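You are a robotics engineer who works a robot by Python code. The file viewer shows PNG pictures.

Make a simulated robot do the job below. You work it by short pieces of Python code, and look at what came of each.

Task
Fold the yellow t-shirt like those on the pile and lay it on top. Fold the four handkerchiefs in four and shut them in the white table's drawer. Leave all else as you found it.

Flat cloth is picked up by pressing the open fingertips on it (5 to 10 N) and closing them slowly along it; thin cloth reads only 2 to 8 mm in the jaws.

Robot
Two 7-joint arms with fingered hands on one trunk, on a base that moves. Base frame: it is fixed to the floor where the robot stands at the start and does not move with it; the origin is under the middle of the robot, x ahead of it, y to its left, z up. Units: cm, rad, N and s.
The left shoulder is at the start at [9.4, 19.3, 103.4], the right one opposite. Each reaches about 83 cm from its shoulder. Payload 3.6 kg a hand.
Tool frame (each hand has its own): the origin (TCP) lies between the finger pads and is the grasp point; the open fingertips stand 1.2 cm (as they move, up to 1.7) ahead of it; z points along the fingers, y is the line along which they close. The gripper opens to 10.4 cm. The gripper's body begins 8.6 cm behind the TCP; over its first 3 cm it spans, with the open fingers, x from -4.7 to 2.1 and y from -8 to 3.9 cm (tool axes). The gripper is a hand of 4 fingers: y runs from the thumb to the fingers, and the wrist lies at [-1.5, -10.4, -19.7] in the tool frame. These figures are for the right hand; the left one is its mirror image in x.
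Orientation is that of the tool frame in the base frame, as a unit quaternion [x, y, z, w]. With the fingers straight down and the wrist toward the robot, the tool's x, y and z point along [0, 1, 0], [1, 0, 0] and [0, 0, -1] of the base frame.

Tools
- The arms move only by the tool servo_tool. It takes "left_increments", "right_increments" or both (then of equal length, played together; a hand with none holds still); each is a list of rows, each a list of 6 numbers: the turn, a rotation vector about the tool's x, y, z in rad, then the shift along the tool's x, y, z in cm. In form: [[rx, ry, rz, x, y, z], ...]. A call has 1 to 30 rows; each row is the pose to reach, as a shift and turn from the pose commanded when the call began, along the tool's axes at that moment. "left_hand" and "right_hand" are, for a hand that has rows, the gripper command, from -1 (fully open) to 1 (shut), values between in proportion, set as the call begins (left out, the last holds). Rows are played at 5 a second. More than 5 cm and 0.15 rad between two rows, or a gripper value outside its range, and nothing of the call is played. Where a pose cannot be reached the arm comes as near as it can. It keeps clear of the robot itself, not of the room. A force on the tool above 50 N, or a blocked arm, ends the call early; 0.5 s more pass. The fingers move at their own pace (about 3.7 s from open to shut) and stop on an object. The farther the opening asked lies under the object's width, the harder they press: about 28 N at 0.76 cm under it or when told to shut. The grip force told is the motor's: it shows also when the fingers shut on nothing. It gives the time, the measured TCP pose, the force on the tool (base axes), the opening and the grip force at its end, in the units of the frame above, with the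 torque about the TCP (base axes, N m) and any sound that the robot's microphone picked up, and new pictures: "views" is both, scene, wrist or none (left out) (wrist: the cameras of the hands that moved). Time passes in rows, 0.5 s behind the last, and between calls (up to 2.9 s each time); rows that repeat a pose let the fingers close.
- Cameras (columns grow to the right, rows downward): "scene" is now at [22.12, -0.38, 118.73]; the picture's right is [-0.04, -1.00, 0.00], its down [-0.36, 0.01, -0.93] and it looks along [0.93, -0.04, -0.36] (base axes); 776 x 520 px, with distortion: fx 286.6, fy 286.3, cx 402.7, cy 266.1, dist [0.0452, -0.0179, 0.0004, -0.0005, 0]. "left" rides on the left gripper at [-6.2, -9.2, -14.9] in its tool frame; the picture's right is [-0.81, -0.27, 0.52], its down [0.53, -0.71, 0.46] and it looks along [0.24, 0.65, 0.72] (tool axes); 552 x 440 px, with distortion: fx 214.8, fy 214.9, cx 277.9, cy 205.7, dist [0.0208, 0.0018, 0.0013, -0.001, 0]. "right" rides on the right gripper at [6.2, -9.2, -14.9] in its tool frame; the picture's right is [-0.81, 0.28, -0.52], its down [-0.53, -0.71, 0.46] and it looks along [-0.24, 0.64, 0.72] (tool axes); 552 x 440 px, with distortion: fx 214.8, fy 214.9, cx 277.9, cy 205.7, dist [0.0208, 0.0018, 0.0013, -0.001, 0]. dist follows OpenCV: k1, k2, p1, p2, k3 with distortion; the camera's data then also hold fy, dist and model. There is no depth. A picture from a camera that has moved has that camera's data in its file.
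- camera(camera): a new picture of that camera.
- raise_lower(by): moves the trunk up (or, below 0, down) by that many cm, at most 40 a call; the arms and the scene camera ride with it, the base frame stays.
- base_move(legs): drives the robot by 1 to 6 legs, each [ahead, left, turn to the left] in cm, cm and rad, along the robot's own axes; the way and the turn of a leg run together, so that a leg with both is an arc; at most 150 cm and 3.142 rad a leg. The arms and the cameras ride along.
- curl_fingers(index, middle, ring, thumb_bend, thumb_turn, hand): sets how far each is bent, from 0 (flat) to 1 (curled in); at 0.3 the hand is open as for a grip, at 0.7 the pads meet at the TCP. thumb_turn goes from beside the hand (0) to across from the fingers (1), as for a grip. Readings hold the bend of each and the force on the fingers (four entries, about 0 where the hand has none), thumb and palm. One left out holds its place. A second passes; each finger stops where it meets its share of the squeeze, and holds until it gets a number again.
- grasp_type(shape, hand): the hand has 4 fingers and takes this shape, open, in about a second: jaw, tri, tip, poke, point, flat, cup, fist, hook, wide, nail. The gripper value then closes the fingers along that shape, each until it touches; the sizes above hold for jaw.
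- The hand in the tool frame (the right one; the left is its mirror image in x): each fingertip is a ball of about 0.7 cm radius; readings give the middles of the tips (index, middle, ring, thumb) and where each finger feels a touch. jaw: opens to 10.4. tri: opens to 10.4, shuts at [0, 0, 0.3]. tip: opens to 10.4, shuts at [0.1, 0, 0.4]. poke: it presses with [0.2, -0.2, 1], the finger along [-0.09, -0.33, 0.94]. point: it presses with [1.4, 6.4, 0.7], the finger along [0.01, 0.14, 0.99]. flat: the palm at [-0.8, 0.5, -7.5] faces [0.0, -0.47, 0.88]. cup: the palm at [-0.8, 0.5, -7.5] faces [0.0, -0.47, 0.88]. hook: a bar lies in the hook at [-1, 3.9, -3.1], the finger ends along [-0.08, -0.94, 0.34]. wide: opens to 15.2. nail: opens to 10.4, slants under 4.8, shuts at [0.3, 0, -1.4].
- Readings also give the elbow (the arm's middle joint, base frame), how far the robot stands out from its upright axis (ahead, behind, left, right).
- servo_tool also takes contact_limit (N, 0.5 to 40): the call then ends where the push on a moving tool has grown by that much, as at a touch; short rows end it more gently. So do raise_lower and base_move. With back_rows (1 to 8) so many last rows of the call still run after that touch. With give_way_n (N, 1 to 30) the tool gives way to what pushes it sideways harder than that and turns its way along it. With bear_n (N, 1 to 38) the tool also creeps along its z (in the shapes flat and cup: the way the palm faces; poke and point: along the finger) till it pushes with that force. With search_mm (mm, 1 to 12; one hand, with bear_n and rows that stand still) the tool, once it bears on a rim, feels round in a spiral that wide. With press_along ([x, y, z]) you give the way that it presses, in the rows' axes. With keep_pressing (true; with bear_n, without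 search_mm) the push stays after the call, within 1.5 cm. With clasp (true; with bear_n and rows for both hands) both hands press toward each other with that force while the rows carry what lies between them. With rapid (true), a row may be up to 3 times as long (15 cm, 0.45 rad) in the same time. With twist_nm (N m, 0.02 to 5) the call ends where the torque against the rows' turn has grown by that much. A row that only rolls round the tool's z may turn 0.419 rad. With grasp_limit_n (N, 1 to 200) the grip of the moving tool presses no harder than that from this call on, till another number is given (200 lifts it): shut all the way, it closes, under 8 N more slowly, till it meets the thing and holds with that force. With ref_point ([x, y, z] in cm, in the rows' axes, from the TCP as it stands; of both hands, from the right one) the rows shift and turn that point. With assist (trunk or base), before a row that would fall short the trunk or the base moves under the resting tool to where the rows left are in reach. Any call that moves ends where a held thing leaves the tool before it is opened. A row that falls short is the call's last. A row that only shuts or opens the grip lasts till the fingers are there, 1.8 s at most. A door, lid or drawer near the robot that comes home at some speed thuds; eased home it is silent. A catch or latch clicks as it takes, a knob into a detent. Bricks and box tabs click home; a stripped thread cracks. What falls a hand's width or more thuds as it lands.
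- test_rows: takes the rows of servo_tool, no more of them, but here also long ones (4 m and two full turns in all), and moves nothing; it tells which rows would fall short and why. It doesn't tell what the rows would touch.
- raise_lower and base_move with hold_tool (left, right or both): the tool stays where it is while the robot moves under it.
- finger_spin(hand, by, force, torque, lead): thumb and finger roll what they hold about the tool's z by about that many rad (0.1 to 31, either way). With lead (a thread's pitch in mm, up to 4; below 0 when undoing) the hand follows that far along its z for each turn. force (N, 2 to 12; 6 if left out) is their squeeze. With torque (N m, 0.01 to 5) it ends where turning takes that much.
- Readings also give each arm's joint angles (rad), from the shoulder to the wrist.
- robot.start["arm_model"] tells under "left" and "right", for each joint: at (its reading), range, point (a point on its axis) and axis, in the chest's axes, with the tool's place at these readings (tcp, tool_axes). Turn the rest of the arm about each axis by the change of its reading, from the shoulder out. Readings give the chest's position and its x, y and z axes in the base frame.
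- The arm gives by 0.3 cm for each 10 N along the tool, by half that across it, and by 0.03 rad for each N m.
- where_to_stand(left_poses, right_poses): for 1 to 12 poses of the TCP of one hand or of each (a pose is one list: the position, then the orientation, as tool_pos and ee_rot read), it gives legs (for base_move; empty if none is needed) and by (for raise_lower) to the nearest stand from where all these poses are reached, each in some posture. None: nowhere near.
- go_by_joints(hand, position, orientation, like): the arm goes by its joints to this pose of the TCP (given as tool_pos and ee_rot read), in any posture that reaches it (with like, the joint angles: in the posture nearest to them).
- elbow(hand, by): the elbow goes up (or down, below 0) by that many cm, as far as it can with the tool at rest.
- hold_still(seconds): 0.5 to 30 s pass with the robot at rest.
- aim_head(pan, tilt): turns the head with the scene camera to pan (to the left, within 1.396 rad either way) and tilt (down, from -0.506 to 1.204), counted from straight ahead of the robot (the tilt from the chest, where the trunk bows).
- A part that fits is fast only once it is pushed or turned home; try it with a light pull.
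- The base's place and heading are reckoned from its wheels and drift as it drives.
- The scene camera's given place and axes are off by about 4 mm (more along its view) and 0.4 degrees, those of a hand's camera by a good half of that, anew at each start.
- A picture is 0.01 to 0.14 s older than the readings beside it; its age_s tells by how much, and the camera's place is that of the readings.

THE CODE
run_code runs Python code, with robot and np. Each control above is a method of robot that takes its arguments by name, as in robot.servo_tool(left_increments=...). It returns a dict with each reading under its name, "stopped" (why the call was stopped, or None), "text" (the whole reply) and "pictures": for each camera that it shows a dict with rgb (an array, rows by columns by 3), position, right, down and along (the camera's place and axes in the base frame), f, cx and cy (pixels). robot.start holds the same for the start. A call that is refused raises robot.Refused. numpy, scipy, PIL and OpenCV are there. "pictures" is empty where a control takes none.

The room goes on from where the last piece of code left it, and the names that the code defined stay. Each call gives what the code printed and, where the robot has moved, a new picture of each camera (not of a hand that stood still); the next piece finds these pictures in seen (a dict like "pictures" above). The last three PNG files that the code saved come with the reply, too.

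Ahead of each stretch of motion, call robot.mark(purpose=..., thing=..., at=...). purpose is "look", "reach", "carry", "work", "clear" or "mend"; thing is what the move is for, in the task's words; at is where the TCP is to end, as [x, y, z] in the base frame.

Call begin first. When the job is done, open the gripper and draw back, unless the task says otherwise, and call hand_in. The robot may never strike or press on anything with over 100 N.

Request:
begin()

```text
The code runs in /workdir/runs/start0.
time: 0.0
left_tool_pos: [49.49, 30.56, 94.28]
left_ee_rot: [0.707, 0.707, -0.001, -0.001]
left_wrist_force: [0.0, 0.0, 0.0]
left_torque: [0.0, 0.0, 0.0]
left_opening: 10.38
left_gripper_force: 0.0
left_shape: jaw
left_bend: [0.3, 0.3, 0.3, 0.3, 0.97]
left_finger forces: [0.0, 0.0, 0.1, 0.0, 0.0, 0.1]
left_fingertips: [[-0.63, 5.81, 0.26], [1.09, 5.89, 0.43], [2.78, 5.94, 0.02], [0.02, -5.92, 0.18]]
left_joint angles: [1.529, 1.176, -0.368, 2.138, 1.197, -1.696, 0.665]
left_elbow: [21.2, 47.7, 97.4]
right_tool_pos: [56.11, -9.92, 87.42]
right_ee_rot: [0.707, 0.707, 0.001, 0.002]
right_wrist_force: [0.0, 0.0, 0.0]
right_torque: [0.0, 0.0, 0.0]
right_opening: 10.38
right_gripper_force: 0.0
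right_shape: jaw
right_bend: [0.3, 0.3, 0.3, 0.3, 0.97]
right_finger forces: [0.1, 0.0, 0.0, 0.0, 0.1, 0.0]
right_fingertips: [[0.58, 5.88, 0.3], [-1.12, 5.91, 0.43], [-2.85, 5.89, 0.02], [-0.07, -5.98, 0.18]]
right_joint angles: [1.517, 0.33, -0.548, 2.005, 0.442, -2.004, 0.695]
right_elbow: [34.2, -27.9, 86.3]
trunk travel left (down, up): [-26.1, 27.5]
robot x, y, heading: [-0.22, -0.08, 0.004]
stands out: [64.0, 29.0, 55.0, 35.0]
chest position: [7.75, -0.0, 104.54]
chest axes: [[0.8071, 0.0, -0.5903], [0.0, 1.0, 0.0], [0.5903, 0.0, 0.8071]]
head pan, tilt: [-0.04, 0.363]
at 0 s; pictures: scene, right, left
```

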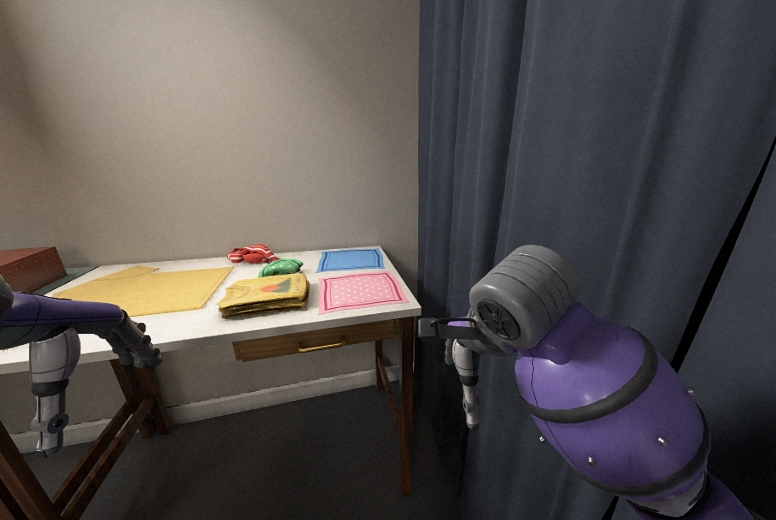

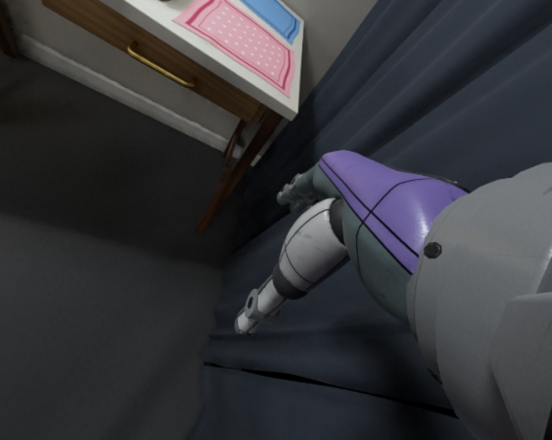

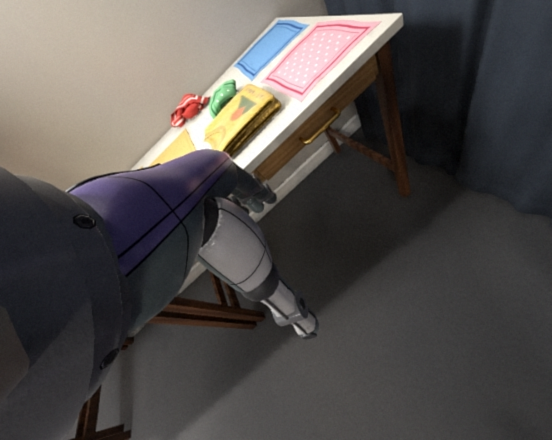

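```python
import numpy as np, cv2, json
from PIL import Image
st=robot.start
print(st.keys())
for k,v in st['pictures'].items():
    print(k,{kk:(vv if kk!='rgb' else vv.shape) for kk,vv in v.items()})
print(json.dumps(st['arm_model'],default=lambda x:np.array(x).tolist()))
print([m for m in dir(robot) if not m.startswith('_')])
im=st['pictures']['scene']['rgb']
Image.fromarray(im[220:400,0:440]).resize((1760,720),Image.LANCZOS).save('a.png')
```

```text
dict_keys(['stopped', 'text', 'time', 'left_tool_pos', 'left_ee_rot', 'left_wrist_force', 'left_torque', 'left_opening', 'left_gripper_force', 'left_shape', 'left_bend', 'left_finger forces', 'left_fingertips', 'left_joint angles', 'left_elbow', 'right_tool_pos', 'right_ee_rot', 'right_wrist_force', 'right_torque', 'right_opening', 'right_gripper_force', 'right_shape', 'right_bend', 'right_finger forces', 'right_fingertips', 'right_joint angles', 'right_elbow', 'trunk travel left (down, up)', 'robot x, y, heading', 'stands out', 'chest position', 'chest axes', 'head pan, tilt', 'pictures', 'arm_model'])
scene {'position': array([ 22.12,  -0.38, 118.73]), 'right': array([-0.0404, -0.9992,  0.    ]), 'down': array([-0.3551,  0.0143, -0.9347]), 'along': array([ 0.934 , -0.0377, -0.3554]), 'f': 286.6, 'cx': 402.7, 'cy': 266.1, 'fy': 286.3, 'dist': array([ 0.0452, -0.0179,  0.0004, -0.0005,  0.    ]), 'model': 'radial', 'age_s': 0.022, 'rgb': (520, 776, 3)}
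right {'position': array([ 46.84,  -3.69, 102.28]), 'right': array([ 0.2727, -0.8085,  0.5216]), 'down': array([-0.7113, -0.5344, -0.4566]), 'along': array([ 0.6479, -0.2466, -0.7207]), 'f': 214.8, 'cx': 277.9, 'cy': 205.7, 'fy': 214.9, 'dist': array([ 0.0208,  0.0018,  0.0013, -0.001 ,  0.    ]), 'model': 'radial', 'age_s': 0.025, 'rgb': (440, 552, 3)}
left {'position': array([ 40.3 ,  24.49, 109.13]), 'right': array([-0.2755, -0.8113, -0.5157]), 'down': array([-0.7132,  0.5323, -0.4562]), 'along': array([ 0.6446,  0.2421, -0.7252]), 'f': 214.8, 'cx': 277.9, 'cy': 205.7, 'fy': 214.9, 'dist': array([ 0.0208,  0.0018,  0.0013, -0.001 ,  0.    ]), 'model': 'radial', 'age_s': 0.03, 'rgb': (440, 552, 3)}
{"left": {"at": [1.52891, 1.17565, -0.36844, 2.13733, 1.19764, -1.69611, 0.66567], "range": [[-1.15192, 2.96706], [-0.40143, 2.56563], [-2.56563, 2.56563], [0.03491, 2.51327], [-2.86234, 2.86234], [-2.00713, 2.00713], [-3.00197, 3.00197]], "point": [[2.0, 12.46, 0.0], [2.0, 19.26, 0.0], [5.6, 27.9, -0.15], [15.08, 47.65, 2.17], [17.59, 44.06, 10.79], [19.68, 32.07, 26.13], [24.94, 32.07, 24.54]], "axis": [[0.0, -1.0, 0.0], [0.0419, 0.0, 0.9991], [-0.3846, -0.9229, 0.0161], [0.8452, -0.3591, -0.3958], [-0.1067, 0.6124, -0.7833], [-0.1796, -0.7867, -0.5906], [-0.9569, 0.0005, 0.2903]], "slides": [false, false, false, false, false, false, false], "tcp": [39.75, 30.56, 16.36], "tool_axes": [[0.0004, 1.0, -0.0004], [0.8077, -0.0001, 0.5895], [0.5895, -0.0006, -0.8077]]}, "right": {"at": [1.51652, 0.32934, -0.54768, 2.00486, 0.44244, -2.00451, 0.69482], "range": [[-1.15192, 2.96706], [-0.40143, 2.56563], [-2.56563, 2.56563], [0.03491, 2.51327], [-2.86234, 2.86234], [-2.00713, 2.00713], [-3.00197, 3.00197]], "point": [[2.0, -12.46, 0.0], [2.0, -19.26, 0.0], [10.84, -22.29, -0.48],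 [32.11, -27.91, 0.86], [33.0, -22.79, 9.01], [29.03, -11.37, 24.41], [34.3, -11.38, 22.84]], "axis": [[0.0, -1.0, 0.0], [-0.0542, 0.0, -0.9985], [0.9449, -0.3234, -0.0513], [-0.2474, -0.8079, 0.5349], [-0.2028, 0.583, 0.7867], [0.182, -0.767, 0.6153], [0.9583, -0.0018, -0.2857]], "slides": [false, false, false, false, false, false, false], "tcp": [49.14, -9.92, 14.73], "tool_axes": [[0.0012, 1.0, -0.0023], [0.8049, 0.0003, 0.5934], [0.5934, -0.0026, -0.8049]]}}
['Refused', 'start']
at 0 s; pictures: a.png
```

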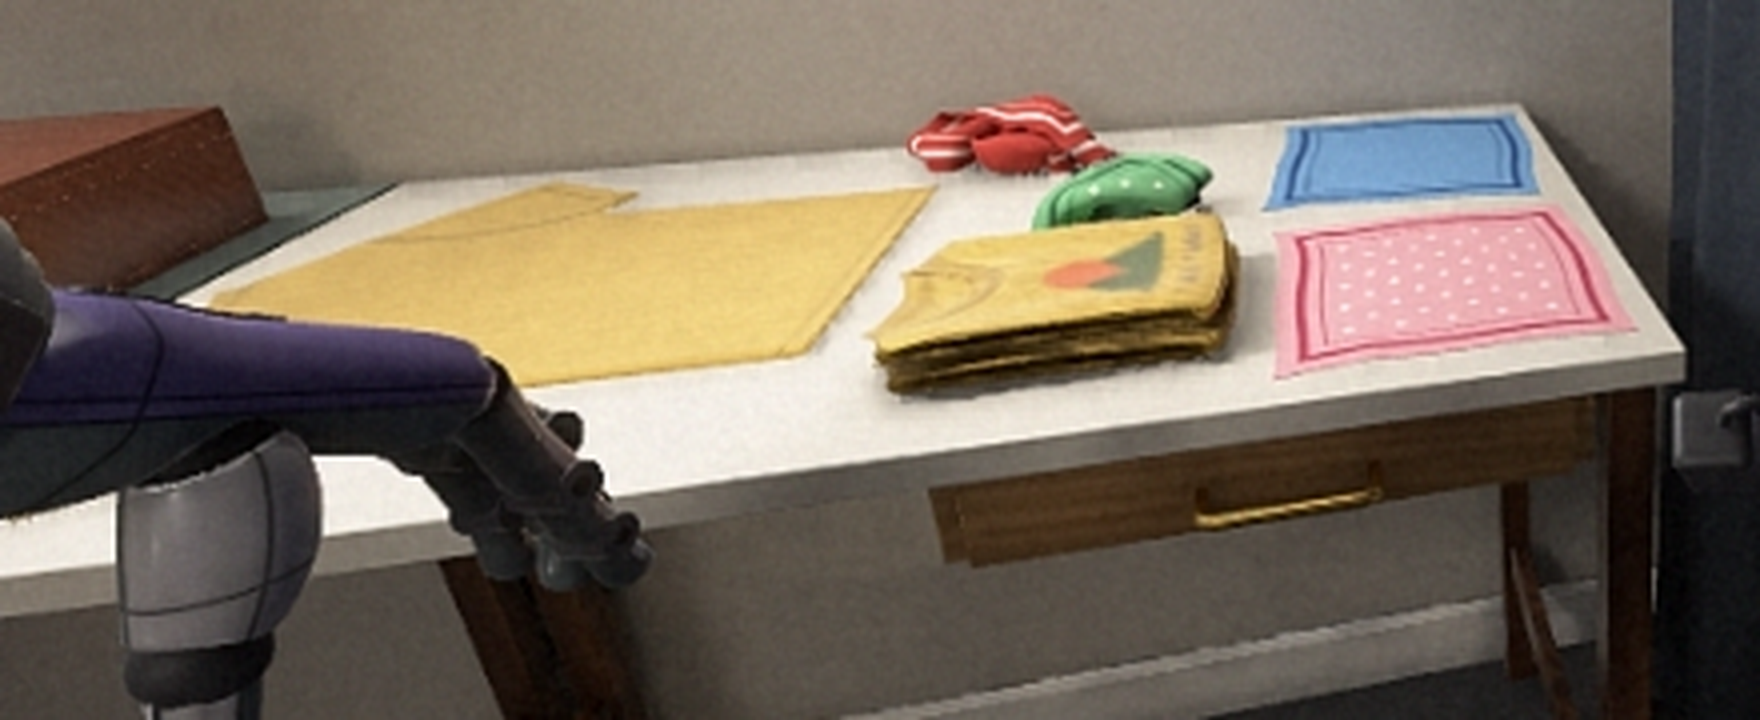

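```python
from scipy.spatial.transform import Rotation as Rot
np.set_printoptions(precision=2,suppress=True,linewidth=160)
def K(p): return np.array([[p['f'],0,p['cx']],[0,p['fy'],p['cy']],[0,0,1.]])
def Rm(p): return np.array([p['right'],p['down'],p['along']]).T
def ray(p,uv):
    uv=np.array(uv,float).reshape(-1,1,2)
    n=cv2.undistortPointsIter(uv,K(p),np.array(p['dist'],float),None,None,(3,50,1e-9)).reshape(-1,2)
    d=np.c_[n,np.ones(len(n))]@Rm(p).T
    return d/np.linalg.norm(d,axis=1)[:,None]
def onz(p,uv,z):
    d=ray(p,uv); o=np.array(p['position'])
    return (o+d*((z-o[2])/d[:,2])[:,None]).squeeze()
def proj(p,P):
    P=np.array(P,float).reshape(-1,3)
    c=(P-np.array(p['position']))@Rm(p)
    x=c[:,0]/c[:,2];y=c[:,1]/c[:,2];r2=x*x+y*y
    k1,k2,p1,p2,k3=p['dist']
    g=1+k1*r2+k2*r2**2+k3*r2**3
    xd=x*g+2*p1*x*y+p2*(r2+2*x*x); yd=y*g+p1*(r2+2*y*y)+2*p2*x*y
    out=np.c_[xd*p['f']+p['cx'],yd*p['fy']+p['cy']]
    out[(c[:,2]<=0.1)|(r2>4.0)]=-1e4
    return out
def tri(obs):
    A=np.zeros((3,3));b=np.zeros(3);L=[]
    for p,uv in obs:
        d=ray(p,uv)[0];o=np.array(p['position']);M=np.eye(3)-np.outer(d,d);A+=M;b+=M@o;L.append((M,o))
    X=np.linalg.solve(A,b)
    return X,[round(float(np.linalg.norm(M@(X-o))),2) for M,o in L]
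def crop(p,x0,y0,x1,y1,s,name,grid=20):
    im=cv2.resize(p['rgb'][y0:y1,x0:x1],None,fx=s,fy=s,interpolation=cv2.INTER_CUBIC).copy()
    if grid:
        for x in range((x0//grid+1)*grid,x1,grid):
            X=int((x-x0+.5)*s); cv2.line(im,(X,0),(X,8),(0,255,255),1); cv2.putText(im,str(x),(X-12,20),0,.4,(0,255,255),1)
        for y in range((y0//grid+1)*grid,y1,grid):
            Y=int((y-y0+.5)*s); cv2.line(im,(0,Y),(8,Y),(0,255,255),1); cv2.putText(im,str(y),(10,Y+4),0,.4,(0,255,255),1)
    Image.fromarray(im).save(name)
P0=st['pictures']
crop(P0['scene'],200,230,440,380,6,'a.png')
crop(P0['left'],130,0,430,210,5,'b.png')
crop(P0['right'],80,0,330,140,6,'c.png')
```

```text
at 0 s; pictures: a.png, b.png, c.png
```

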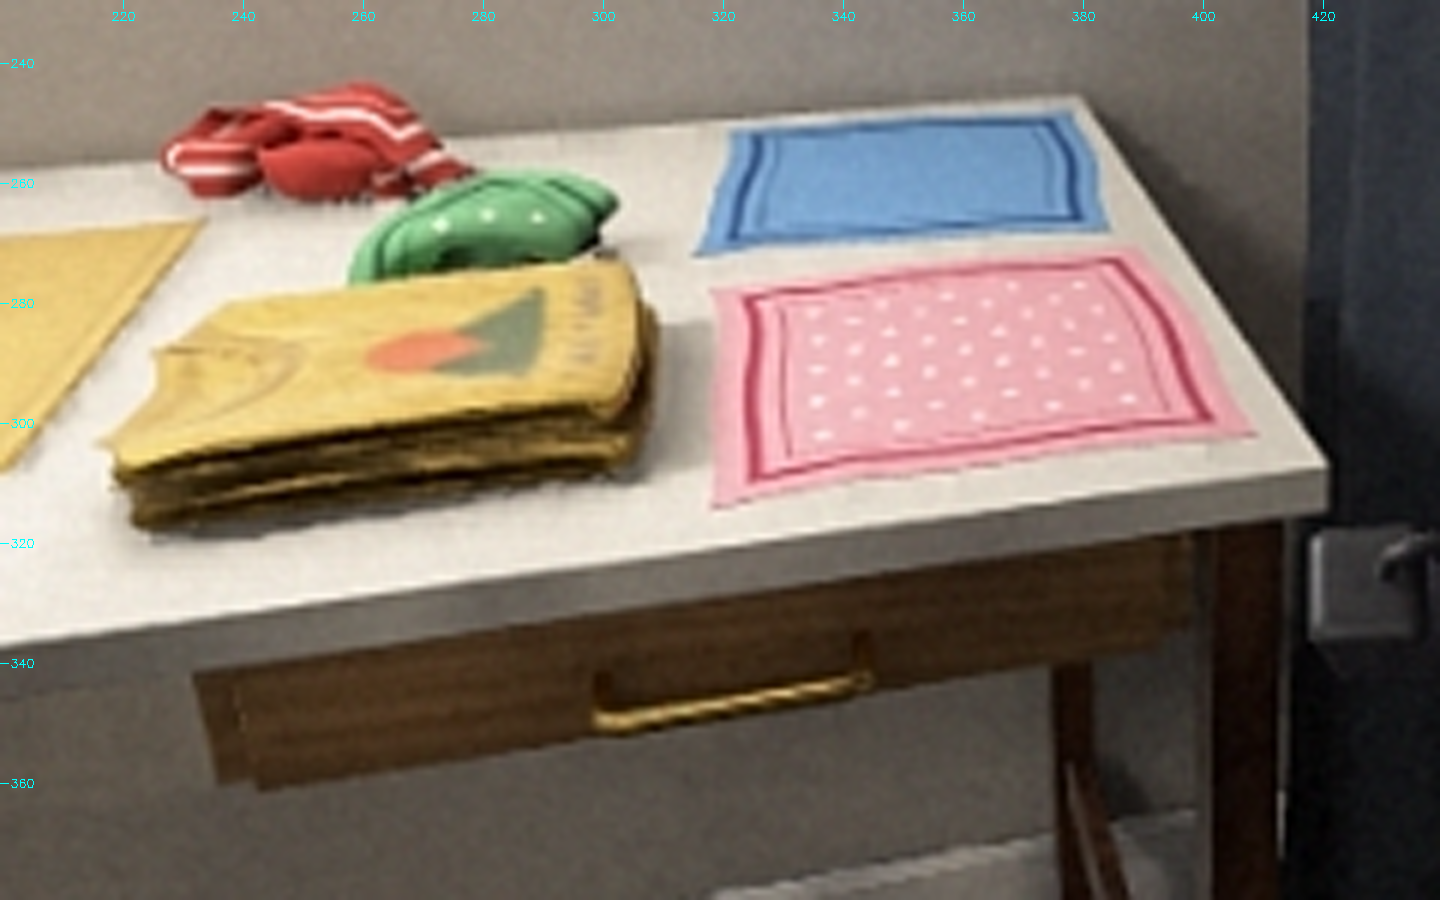

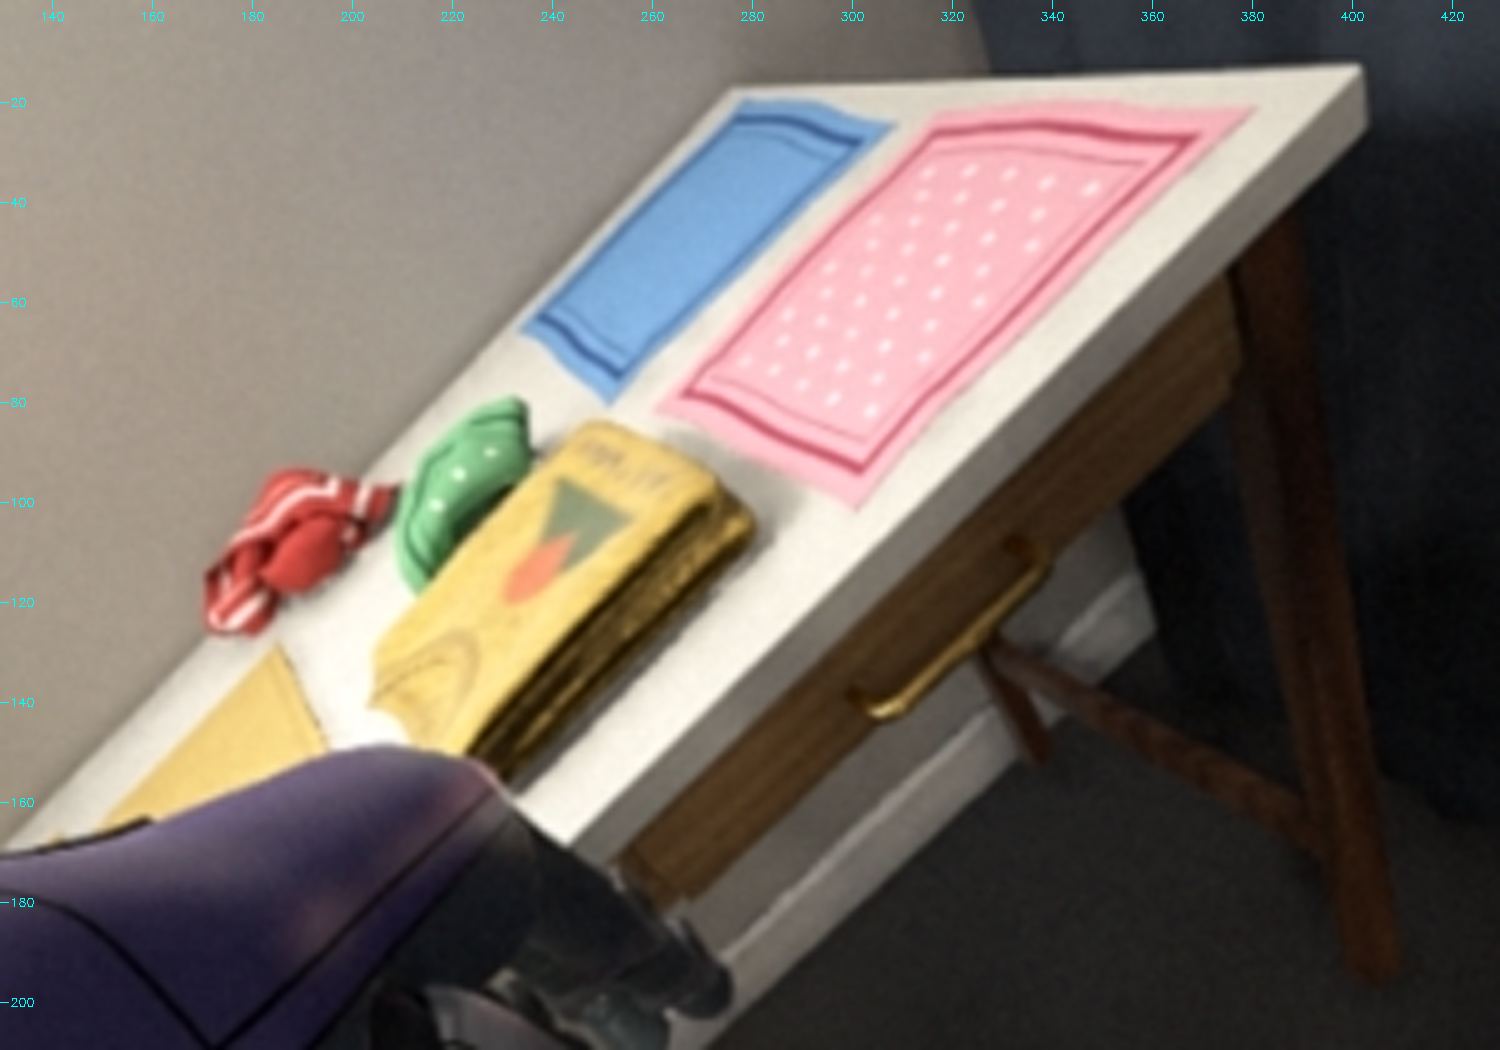

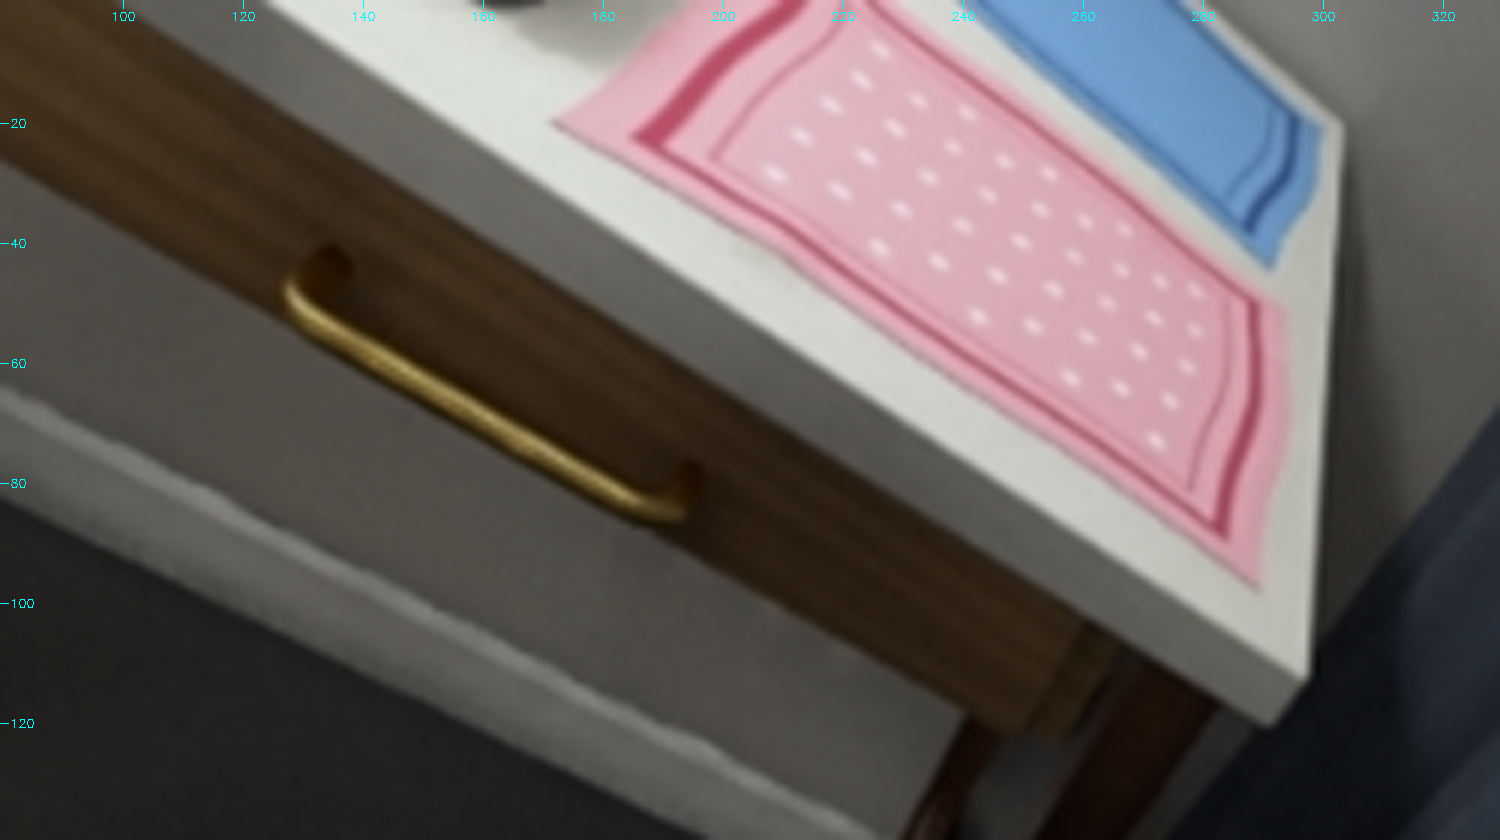

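```python
S,L,R=P0['scene'],P0['left'],P0['right']
def cp(x0,y0,s): return lambda X,Y:(x0+(X+.5)/s-.5,y0+(Y+.5)/s-.5)
a=cp(200,230,6);b=cp(130,0,5);c=cp(80,0,6)
print('corner FR',tri([(S,a(1328,463)),(L,b(1361,65)),(R,c(1309,677))]))
print('corner FR low',tri([(S,a(1328,512)),(L,b(1367,127)),(R,c(1271,727))]))
print('corner BR',tri([(S,a(1080,95)),(L,b(730,89)),(R,c(1342,122))]))
print('pink FL',tri([(S,a(712,508)),(L,b(858,509)),(R,c(550,122))]))
print('pink FR',tri([(S,a(1257,434)),(L,b(1259,107)),(R,c(1262,591))]))
print('pink BR',tri([(S,a(1138,247)),(L,b(925,108)),(R,c(1285,309))]))
print('blue FR',tri([(S,a(1110,230)),(L,b(897,124)),(R,c(1273,270))]))
print('handle L',tri([(S,a(602,722)),(L,b(882,710)),(R,c(293,295))]))
print('handle R',tri([(S,a(866,680)),(L,b(1042,565)),(R,c(672,512))]))
print('handle L root',tri([(S,a(602,682)),(L,b(858,696)),(R,c(335,260))]))
print('handle R root',tri([(S,a(862,640)),(L,b(1018,545)),(R,c(690,473))]))
print('pile top FL / print',tri([(S,a(410,352)),(L,b(530,572))]))
print('shirt hem far corner',tri([(S,a(208,218)),(L,b(279,645))]))
```

```text
corner FR (array([93.3 , -8.15, 79.68]), [0.4, 0.23, 0.22])
corner FR low (array([93.23, -8.17, 77.2 ]), [0.47, 0.25, 0.28])
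corner BR (array([153.03,   5.61,  79.9 ]), [0.43, 0.22, 0.21])
pink FL (array([89.59, 19.18, 80.  ]), [0.19, 0.31, 0.12])
pink FR (array([95.78, -5.03, 79.9 ]), [0.32, 0.19, 0.16])
pink BR (array([121.6 ,   0.91,  79.69]), [0.62, 0.63, 0.2])
blue FR (array([122.9 ,   2.51,  80.05]), [0.31, 0.22, 0.1])
handle L (array([85.02, 23.32, 72.78]), [0.54, 0.46, 0.07])
handle R (array([88.1 , 12.79, 72.22]), [0.47, 0.18, 0.29])
handle L root (array([87.5 , 23.94, 72.82]), [0.4, 0.22, 0.18])
handle R root (array([89.62, 13.14, 73.05]), [0.27, 0.12, 0.14])
pile top FL / print (array([97.3 , 34.42, 84.36]), [0.28, 0.28])
shirt hem far corner (array([124.65,  57.59,  80.76]), [0.0, 0.0])
at 0 s; pictures: none, as the robot has not moved
```

```python
ZT=79.9
e=onz(S,[a(1328,463),a(0,644),(0,364.5)],ZT);print(e)
d=e[2]-e[0];print(np.arctan2(d[1],d[0])-np.pi/2, np.arctan2(e[1,1]-e[0,1],e[1,0]-e[0,0])-np.pi/2)
print(onz(S,[(100,266),(45,295),(379.5,245.5)],ZT))
# table frame: origin front right corner, u = depth (away), v = to the left
TH=0.235; TO=np.array([93.3,-8.15])
def T2B(u,v,z=None):
    c_,s_=np.cos(TH),np.sin(TH)
    u=np.asarray(u,float);v=np.asarray(v,float)
    x=TO[0]+c_*u-s_*v;y=TO[1]+s_*u+c_*v
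    return np.stack([x,y,np.zeros_like(x)+(ZT if z is None else z)],-1)
def B2T(P):
    P=np.array(P,float);c_,s_=np.cos(TH),np.sin(TH)
    dx=P[...,0]-TO[0];dy=P[...,1]-TO[1]
    return np.stack([c_*dx+s_*dy,-s_*dx+c_*dy,P[...,2]],-1)
def ortho(p,u0,u1,v0,v1,s=8,z=None,name=None,grid=5,marks=()):
    us=u1-(np.arange(int((u1-u0)*s))+.5)/s; vs=v1-(np.arange(int((v1-v0)*s))+.5)/s
    V,U=np.meshgrid(vs,us)
    uv=proj(p,T2B(U,V,z).reshape(-1,3)).reshape(U.shape+(2,)).astype(np.float32)
    im=cv2.remap(p['rgb'],uv[...,0],uv[...,1],cv2.INTER_CUBIC)
    if name:
        o=im.copy()
        if grid:
            for u in range(int(np.ceil(u0/grid))*grid,int(u1)+1,grid):
                Y=int((u1-u)*s);cv2.putText(o,str(u),(2,Y+4),0,.45,(0,255,255),1)
                for v in range(int(np.ceil(v0/grid))*grid,int(v1)+1,grid):
                    X=int((v1-v)*s);cv2.drawMarker(o,(X,Y),(0,0,0),cv2.MARKER_CROSS,5,1)
            for v in range(int(np.ceil(v0/grid))*grid,int(v1)+1,grid):
                X=int((v1-v)*s);cv2.putText(o,str(v),(X-10,12),0,.45,(0,255,255),1)
        for m in marks: cv2.circle(o,(int((v1-m[1])*s),int((u1-m[0])*s)),5,(255,0,255),2)
        Image.fromarray(o).save(name)
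    return im
ortho(S,-10,70,-10,150,10,name='a.png');
```

```text
[[92.23 -8.27 79.9 ]
 [80.58 43.65 79.9 ]
 [72.59 77.46 79.9 ]]
0.22523745447935806 0.2207750306259717
[[128.93 107.73  79.9 ]
 [104.58 101.79  79.9 ]
 [151.85   5.29  79.9 ]]
at 0 s; pictures: a.png
```

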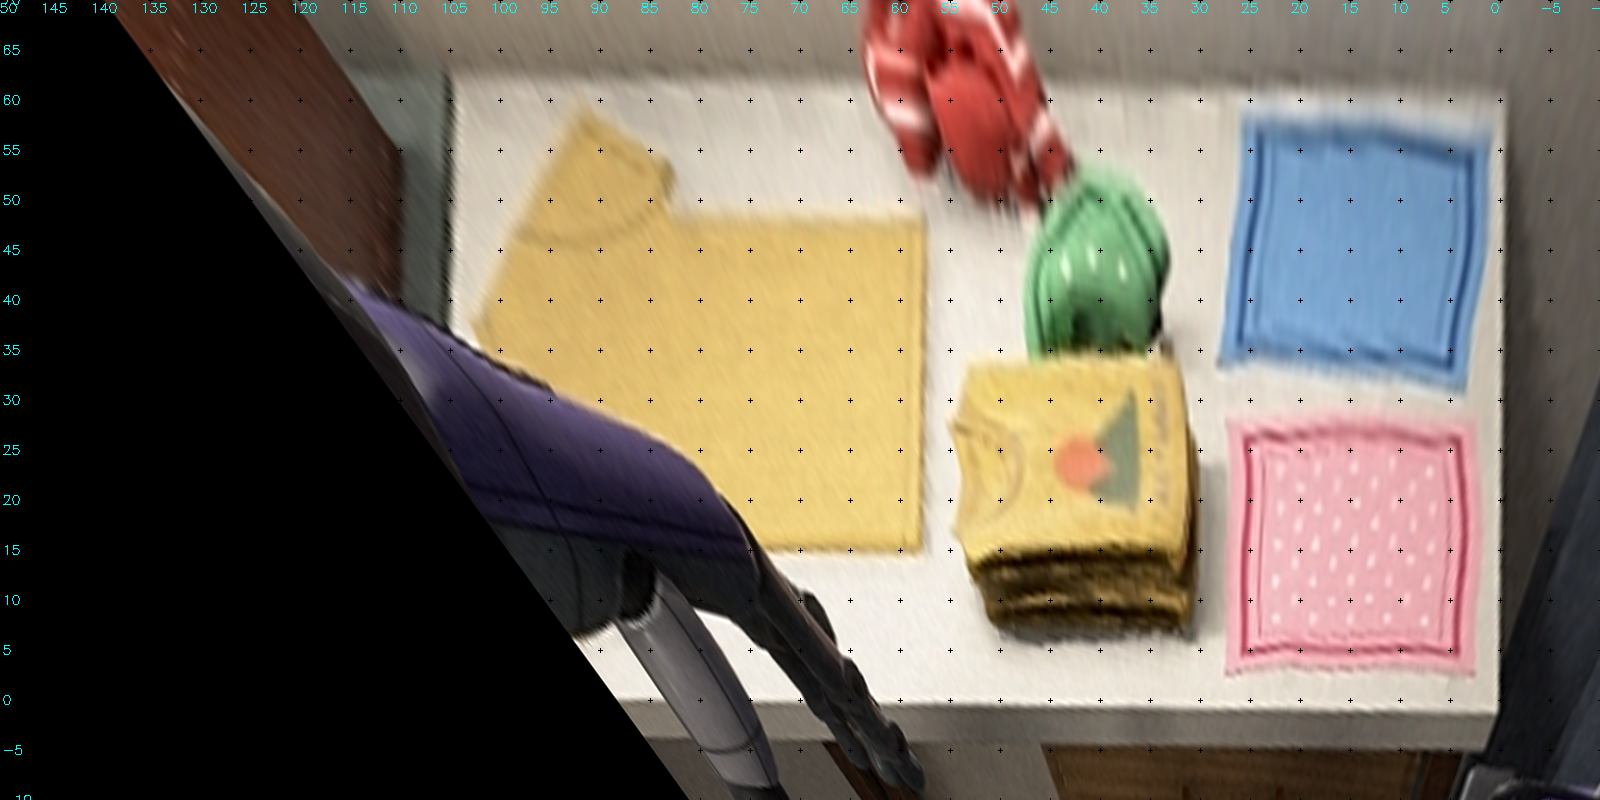

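```python
TH=0.226
g=lambda im:(255*(im/255.)**0.5).astype(np.uint8)
for n,p,s in (('a',S,2),('b',L,2),('c',R,2)):
    q=dict(p);q['rgb']=g(p['rgb']);crop(q,0,0,p['rgb'].shape[1],p['rgb'].shape[0],s,n+'.png',grid=40)
```

```text
at 0 s; pictures: a.png, b.png, c.png
```

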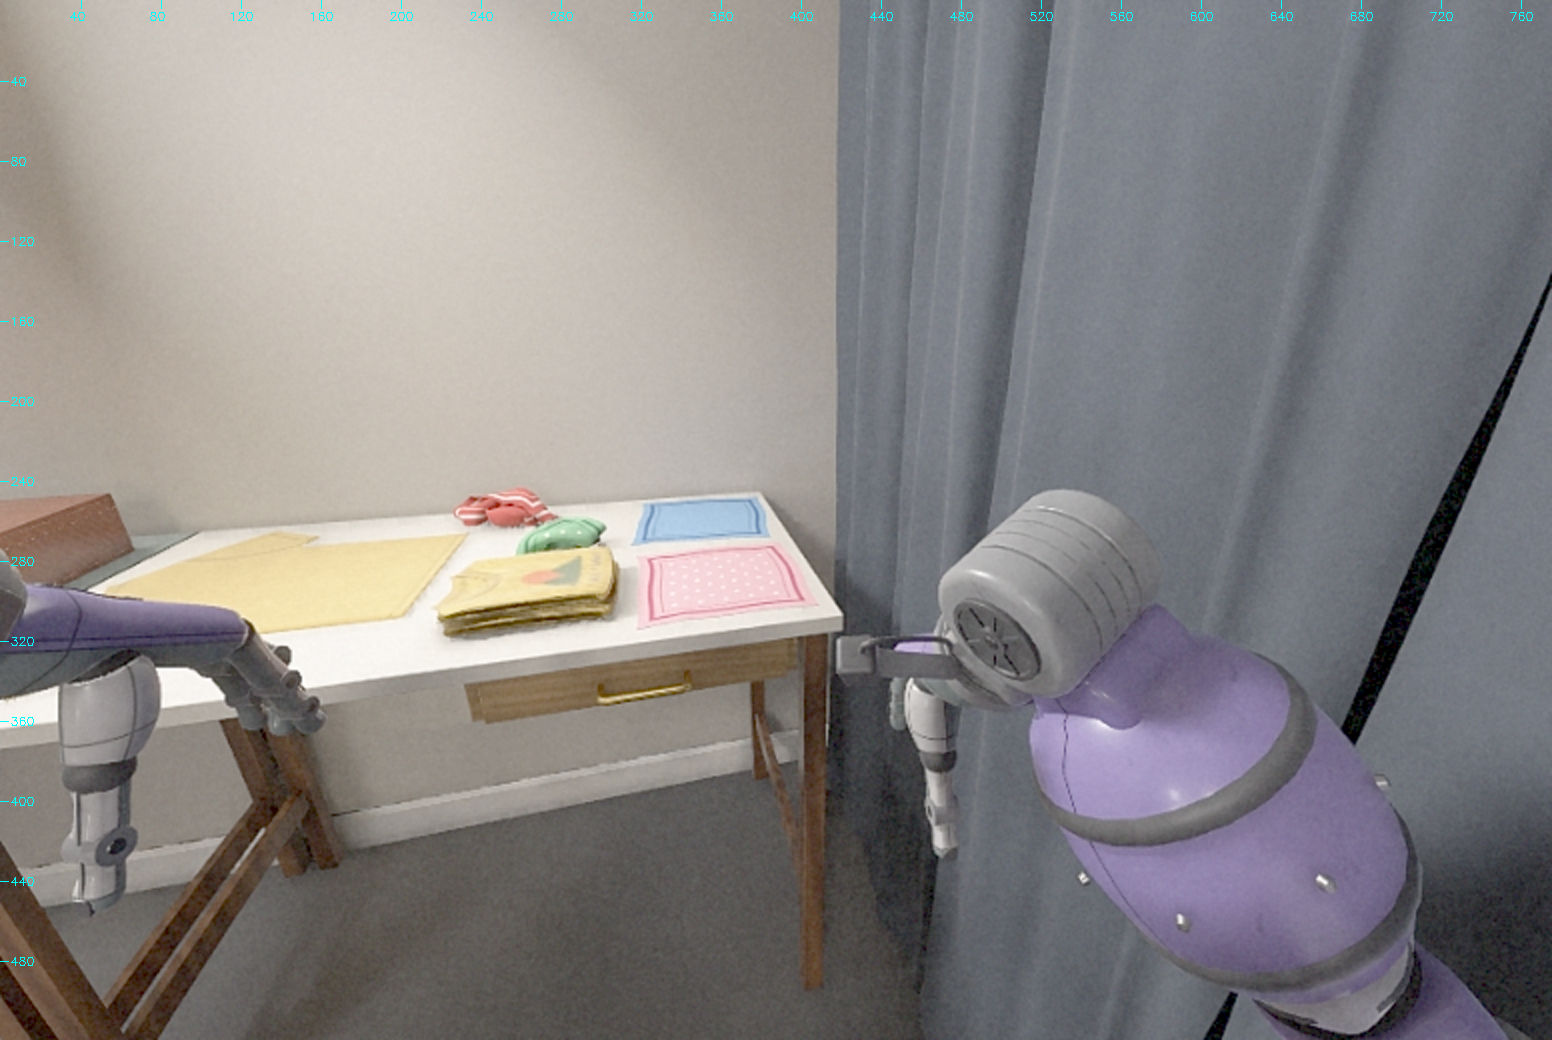

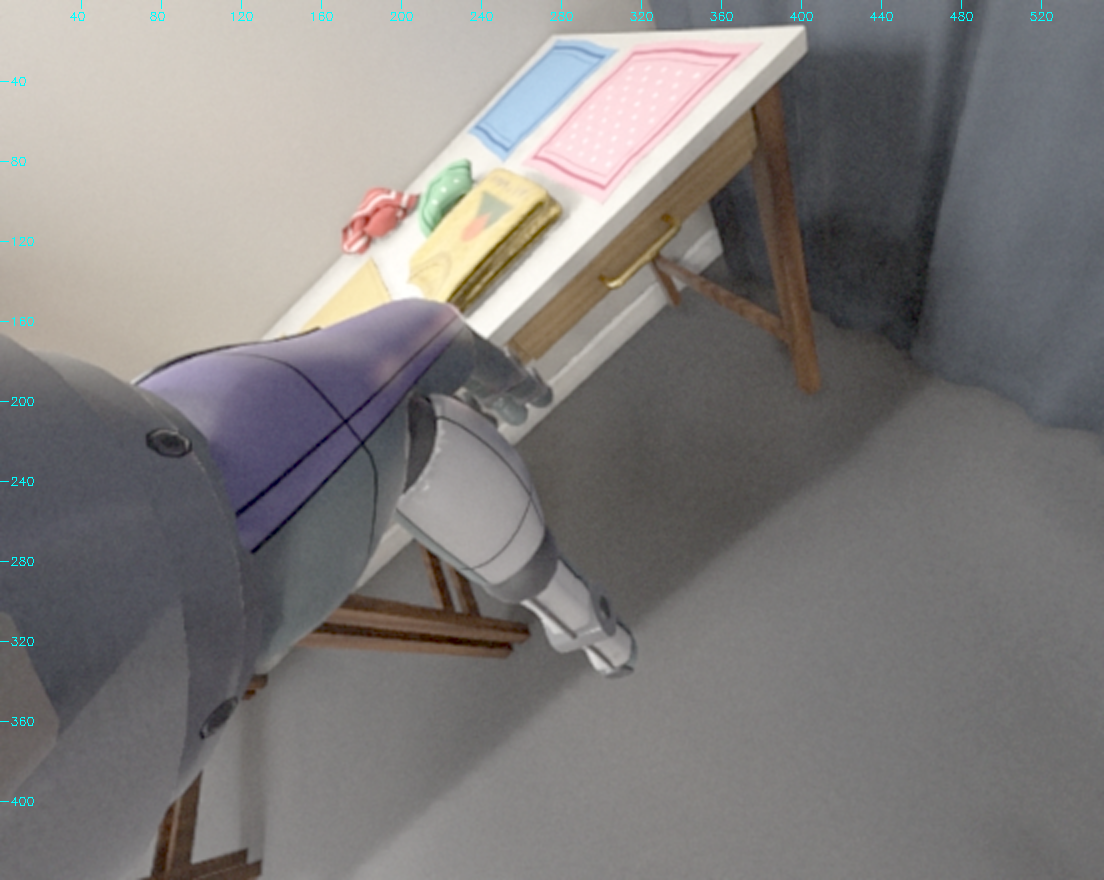

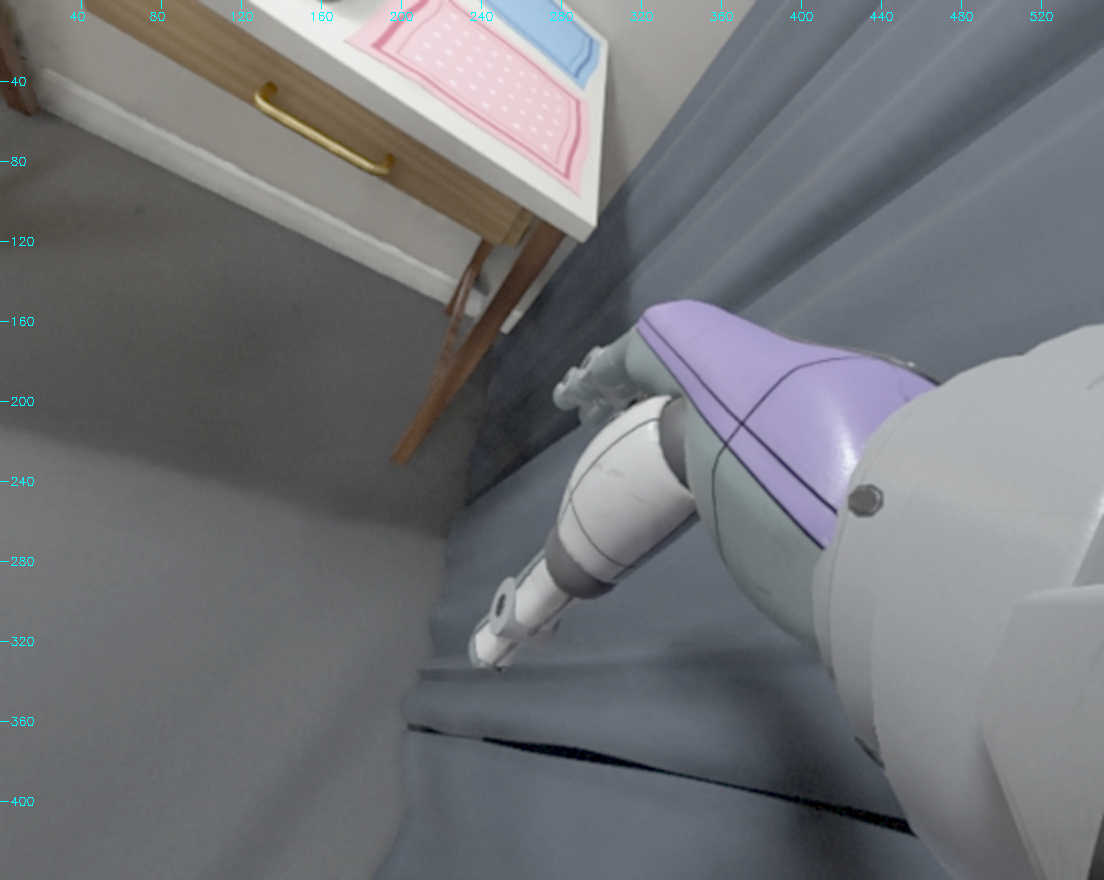

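```python
print('curtain R',B2T(onz(R,[(240,200),(232,245),(220,290),(210,335),(202,365),(198,410),(188,435)],0)))
print('curtain L',B2T(onz(L,[(360,130),(410,157),(455,177),(490,192),(520,210),(550,217)],0)))
print('legs',B2T(onz(L,[(404,194),(262,317),(254,325),(338,151)],0)),B2T(onz(S,[(406,494),(165,433),(146,438),(379,389)],0)))
AM=st['arm_model']
def fk(side,q,pts=False):
    m=AM[side];Rr=np.eye(3);t=np.zeros(3);P=[];A=[]
    for i in range(7):
        ax=np.array(m['axis'][i]);ax=ax/np.linalg.norm(ax);p=np.array(m['point'][i])
        P.append(Rr@p+t);A.append(Rr@ax)
        Ri=Rot.from_rotvec(ax*(q[i]-m['at'][i])).as_matrix()
        t=Rr@(p-Ri@p)+t;Rr=Rr@Ri
    pos=Rr@np.array(m['tcp'])+t;Ro=Rr@np.array(m['tool_axes']).T
    return (pos,Ro,np.array(P),np.array(A)) if pts else (pos,Ro)
Cp=np.array(st['chest position']);Cr=np.array(st['chest axes']).T
for s_ in('left','right'):
    p,Ro,PP,A=fk(s_,st[s_+'_joint angles'],True);print(Cr@p+Cp,Rot.from_matrix(Cr@Ro).as_quat(),'\n',PP@Cr.T+Cp)
def quatT(Rt): # orientation given in table axes -> base quaternion
    return (Rot.from_rotvec([0,0,TH])*Rot.from_matrix(Rt)).as_quat()
RD=np.array([[0,1,0],[1,0,0],[0,0,-1.]]).T
def ori(yaw=0,pitch=0,roll=0):
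    # yaw about up; pitch>0: fingers point away from the robot (+u); roll>0: fingers point to +v (all in table axes)
    return (Rot.from_rotvec([roll,0,0])*Rot.from_rotvec([0,-pitch,0])*Rot.from_rotvec([0,0,yaw])).as_matrix()@RD
def pose7(u,v,z,Rt): return list(map(float,T2B(u,v,z)))+list(map(float,quatT(Rt)))
r=robot.where_to_stand(left_poses=[pose7(56,90,81,ori()),pose7(23,90,83,ori(0,.6)),pose7(6,90,81,ori())],right_poses=[pose7(47,60,81,ori()),pose7(32,60,83,ori(0,.6)),pose7(16,60,81,ori())])
print(r['text'])
```

```text
curtain R [[ 30.19 -14.15  -0.  ]
 [  1.54 -15.48   0.  ]
 [-20.95 -14.71   0.  ]
 [-38.36 -14.95   0.  ]
 [-48.02 -14.6    0.  ]
 [-60.18 -16.95   0.  ]
 [-65.96 -15.52   0.  ]]
curtain L [[ 57.87 -17.15   0.  ]
 [ 18.2  -15.32   0.  ]
 [ -4.89 -15.9    0.  ]
 [-18.57 -16.4    0.  ]
 [-29.51 -14.89   0.  ]
 [-36.32 -17.18   0.  ]]
legs [[  4.81   3.24   0.  ]
 [  5.33 102.12  -0.  ]
 [  4.95 108.38   0.  ]
 [ 57.51   2.44   0.  ]] [[  1.58   3.32  -0.  ]
 [ 55.77 101.96  -0.  ]
 [ 55.15 108.91   0.  ]
 [ 54.91   3.47   0.  ]]
[49.49 30.57 94.31] [ 0.71  0.71  0.   -0.  ] 
 [[  9.36  12.46 103.36]
 [  9.36  19.26 103.36]
 [ 12.18  27.9  101.12]
 [ 21.19  47.65  97.4 ]
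 [ 28.3   44.06 102.88]
 [ 39.04  32.07 114.03]
 [ 42.35  32.07 109.64]]
[56.13 -9.94 87.44] [0.71 0.71 0.   0.  ] 
 [[  9.36 -12.46 103.36]
 [  9.36 -19.26 103.36]
 [ 16.22 -22.3   97.76]
 [ 34.18 -27.93  86.29]
 [ 39.7  -22.81  92.35]
 [ 45.59 -11.38 107.11]
 [ 48.92 -11.39 102.74]]
legs: [[75.0, 52.5, 0.0]]
by: 20.0
at 0 s; pictures: scene
```

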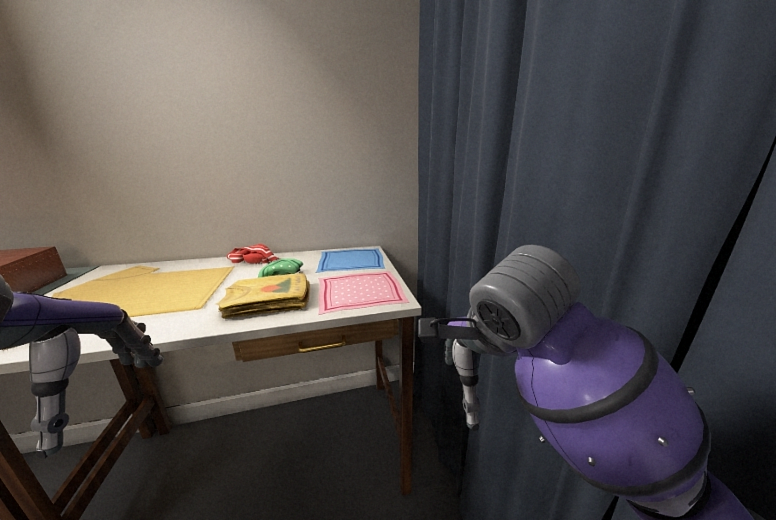

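```python
robot.mark(purpose="reach",thing="yellow t-shirt",at=[float(x) for x in T2B(20,60,102)])
r=robot.raise_lower(by=15)
print(r['text'])
r=robot.aim_head(pan=0.0,tilt=0.95)
print(r['text'])
q=dict(r['pictures']['scene']);q['rgb']=g(q['rgb']);crop(q,0,0,776,520,2,'a.png',grid=40)
print({k:v for k,v in q.items() if k!='rgb'})
```

```text
time: 2.4
left_tool_pos: [49.54, 30.56, 109.18]
left_ee_rot: [0.707, 0.707, -0.001, 0.0]
left_wrist_force: [0.3, 0.4, 0.3]
left_torque: [-0.06, 0.05, -0.04]
left_opening: 10.38
left_gripper_force: 0.0
left_shape: jaw
left_bend: [0.3, 0.3, 0.3, 0.3, 0.97]
left_finger forces: [0.0, 0.0, 0.0, 0.0, 0.0, 0.1]
left_fingertips: [[-0.63, 5.81, 0.26], [1.09, 5.89, 0.43], [2.78, 5.94, 0.02], [0.02, -5.92, 0.18]]
left_joint angles: [1.415, 1.049, -0.356, 2.039, 1.112, -1.77, 0.592]
left_elbow: [21.7, 45.8, 110.3]
right_tool_pos: [56.14, -9.96, 102.29]
right_ee_rot: [0.707, 0.707, 0.001, 0.002]
right_wrist_force: [-0.1, -0.1, 0.4]
right_torque: [0.0, -0.01, 0.01]
right_opening: 10.38
right_gripper_force: 0.1
right_shape: jaw
right_bend: [0.3, 0.3, 0.3, 0.3, 0.97]
right_finger forces: [0.1, 0.0, 0.1, 0.1, 0.0, 0.1]
right_fingertips: [[0.58, 5.88, 0.3], [-1.12, 5.91, 0.43], [-2.85, 5.89, 0.02], [-0.07, -5.98, 0.18]]
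right_joint angles: [1.351, 0.211, -0.443, 1.895, 0.311, -1.995, 0.532]
right_elbow: [32.1, -24.6, 100.0]
trunk travel left (down, up): [-41.1, 12.5]
robot x, y, heading: [-0.22, -0.08, 0.004]
stands out: [64.0, 26.0, 54.0, 31.0]
chest position: [5.07, 0.01, 118.7]
chest axes: [[0.8882, 0.0, -0.4595], [0.0, 1.0, -0.0001], [0.4595, 0.0001, 0.8882]]
head pan, tilt: [-0.04, 0.363]
time: 3.8
left_tool_pos: [49.52, 30.56, 109.27]
left_ee_rot: [0.707, 0.707, -0.001, 0.001]
left_wrist_force: [0.0, 0.2, 0.1]
left_torque: [-0.02, 0.0, -0.02]
left_opening: 10.38
left_gripper_force: 0.0
left_shape: jaw
left_bend: [0.3, 0.3, 0.3, 0.3, 0.97]
left_finger forces: [0.1, 0.0, 0.0, 0.0, 0.0, 0.0]
left_fingertips: [[-0.63, 5.81, 0.26], [1.09, 5.89, 0.43], [2.78, 5.94, 0.02], [0.02, -5.92, 0.18]]
left_joint angles: [1.417, 1.049, -0.356, 2.039, 1.114, -1.772, 0.592]
left_elbow: [21.7, 45.8, 110.3]
right_tool_pos: [56.13, -9.95, 102.38]
right_ee_rot: [0.707, 0.707, 0.001, 0.002]
right_wrist_force: [0.0, 0.0, 0.0]
right_torque: [0.0, -0.02, 0.0]
right_opening: 10.38
right_gripper_force: 0.0
right_shape: jaw
right_bend: [0.3, 0.3, 0.3, 0.3, 0.97]
right_finger forces: [0.0, 0.0, 0.1, 0.0, 0.0, 0.1]
right_fingertips: [[0.58, 5.88, 0.3], [-1.12, 5.91, 0.43], [-2.85, 5.89, 0.02], [-0.07, -5.98, 0.18]]
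right_joint angles: [1.353, 0.211, -0.443, 1.895, 0.311, -1.997, 0.532]
right_elbow: [32.1, -24.6, 100.1]
trunk travel left (down, up): [-41.1, 12.5]
robot x, y, heading: [-0.22, -0.08, 0.004]
stands out: [64.0, 26.0, 54.0, 31.0]
chest position: [5.06, 0.0, 118.71]
chest axes: [[0.8883, 0.0, -0.4593], [0.0, 1.0, 0.0], [0.4593, 0.0, 0.8883]]
head pan, tilt: [0.0, 0.951]
{'position': array([ 16.51,   0.01, 128.53]), 'right': array([ 0., -1.,  0.]), 'down': array([-0.81, -0.  , -0.58]), 'along': array([ 0.58,  0.  , -0.81]), 'f': 286.6, 'cx': 402.7, 'cy': 266.1, 'fy': 286.3, 'dist': array([ 0.05, -0.02,  0.  , -0.  ,  0.  ]), 'model': 'radial', 'age_s': 0.016}
at 4 s; pictures: scene, right, left, a.png
```

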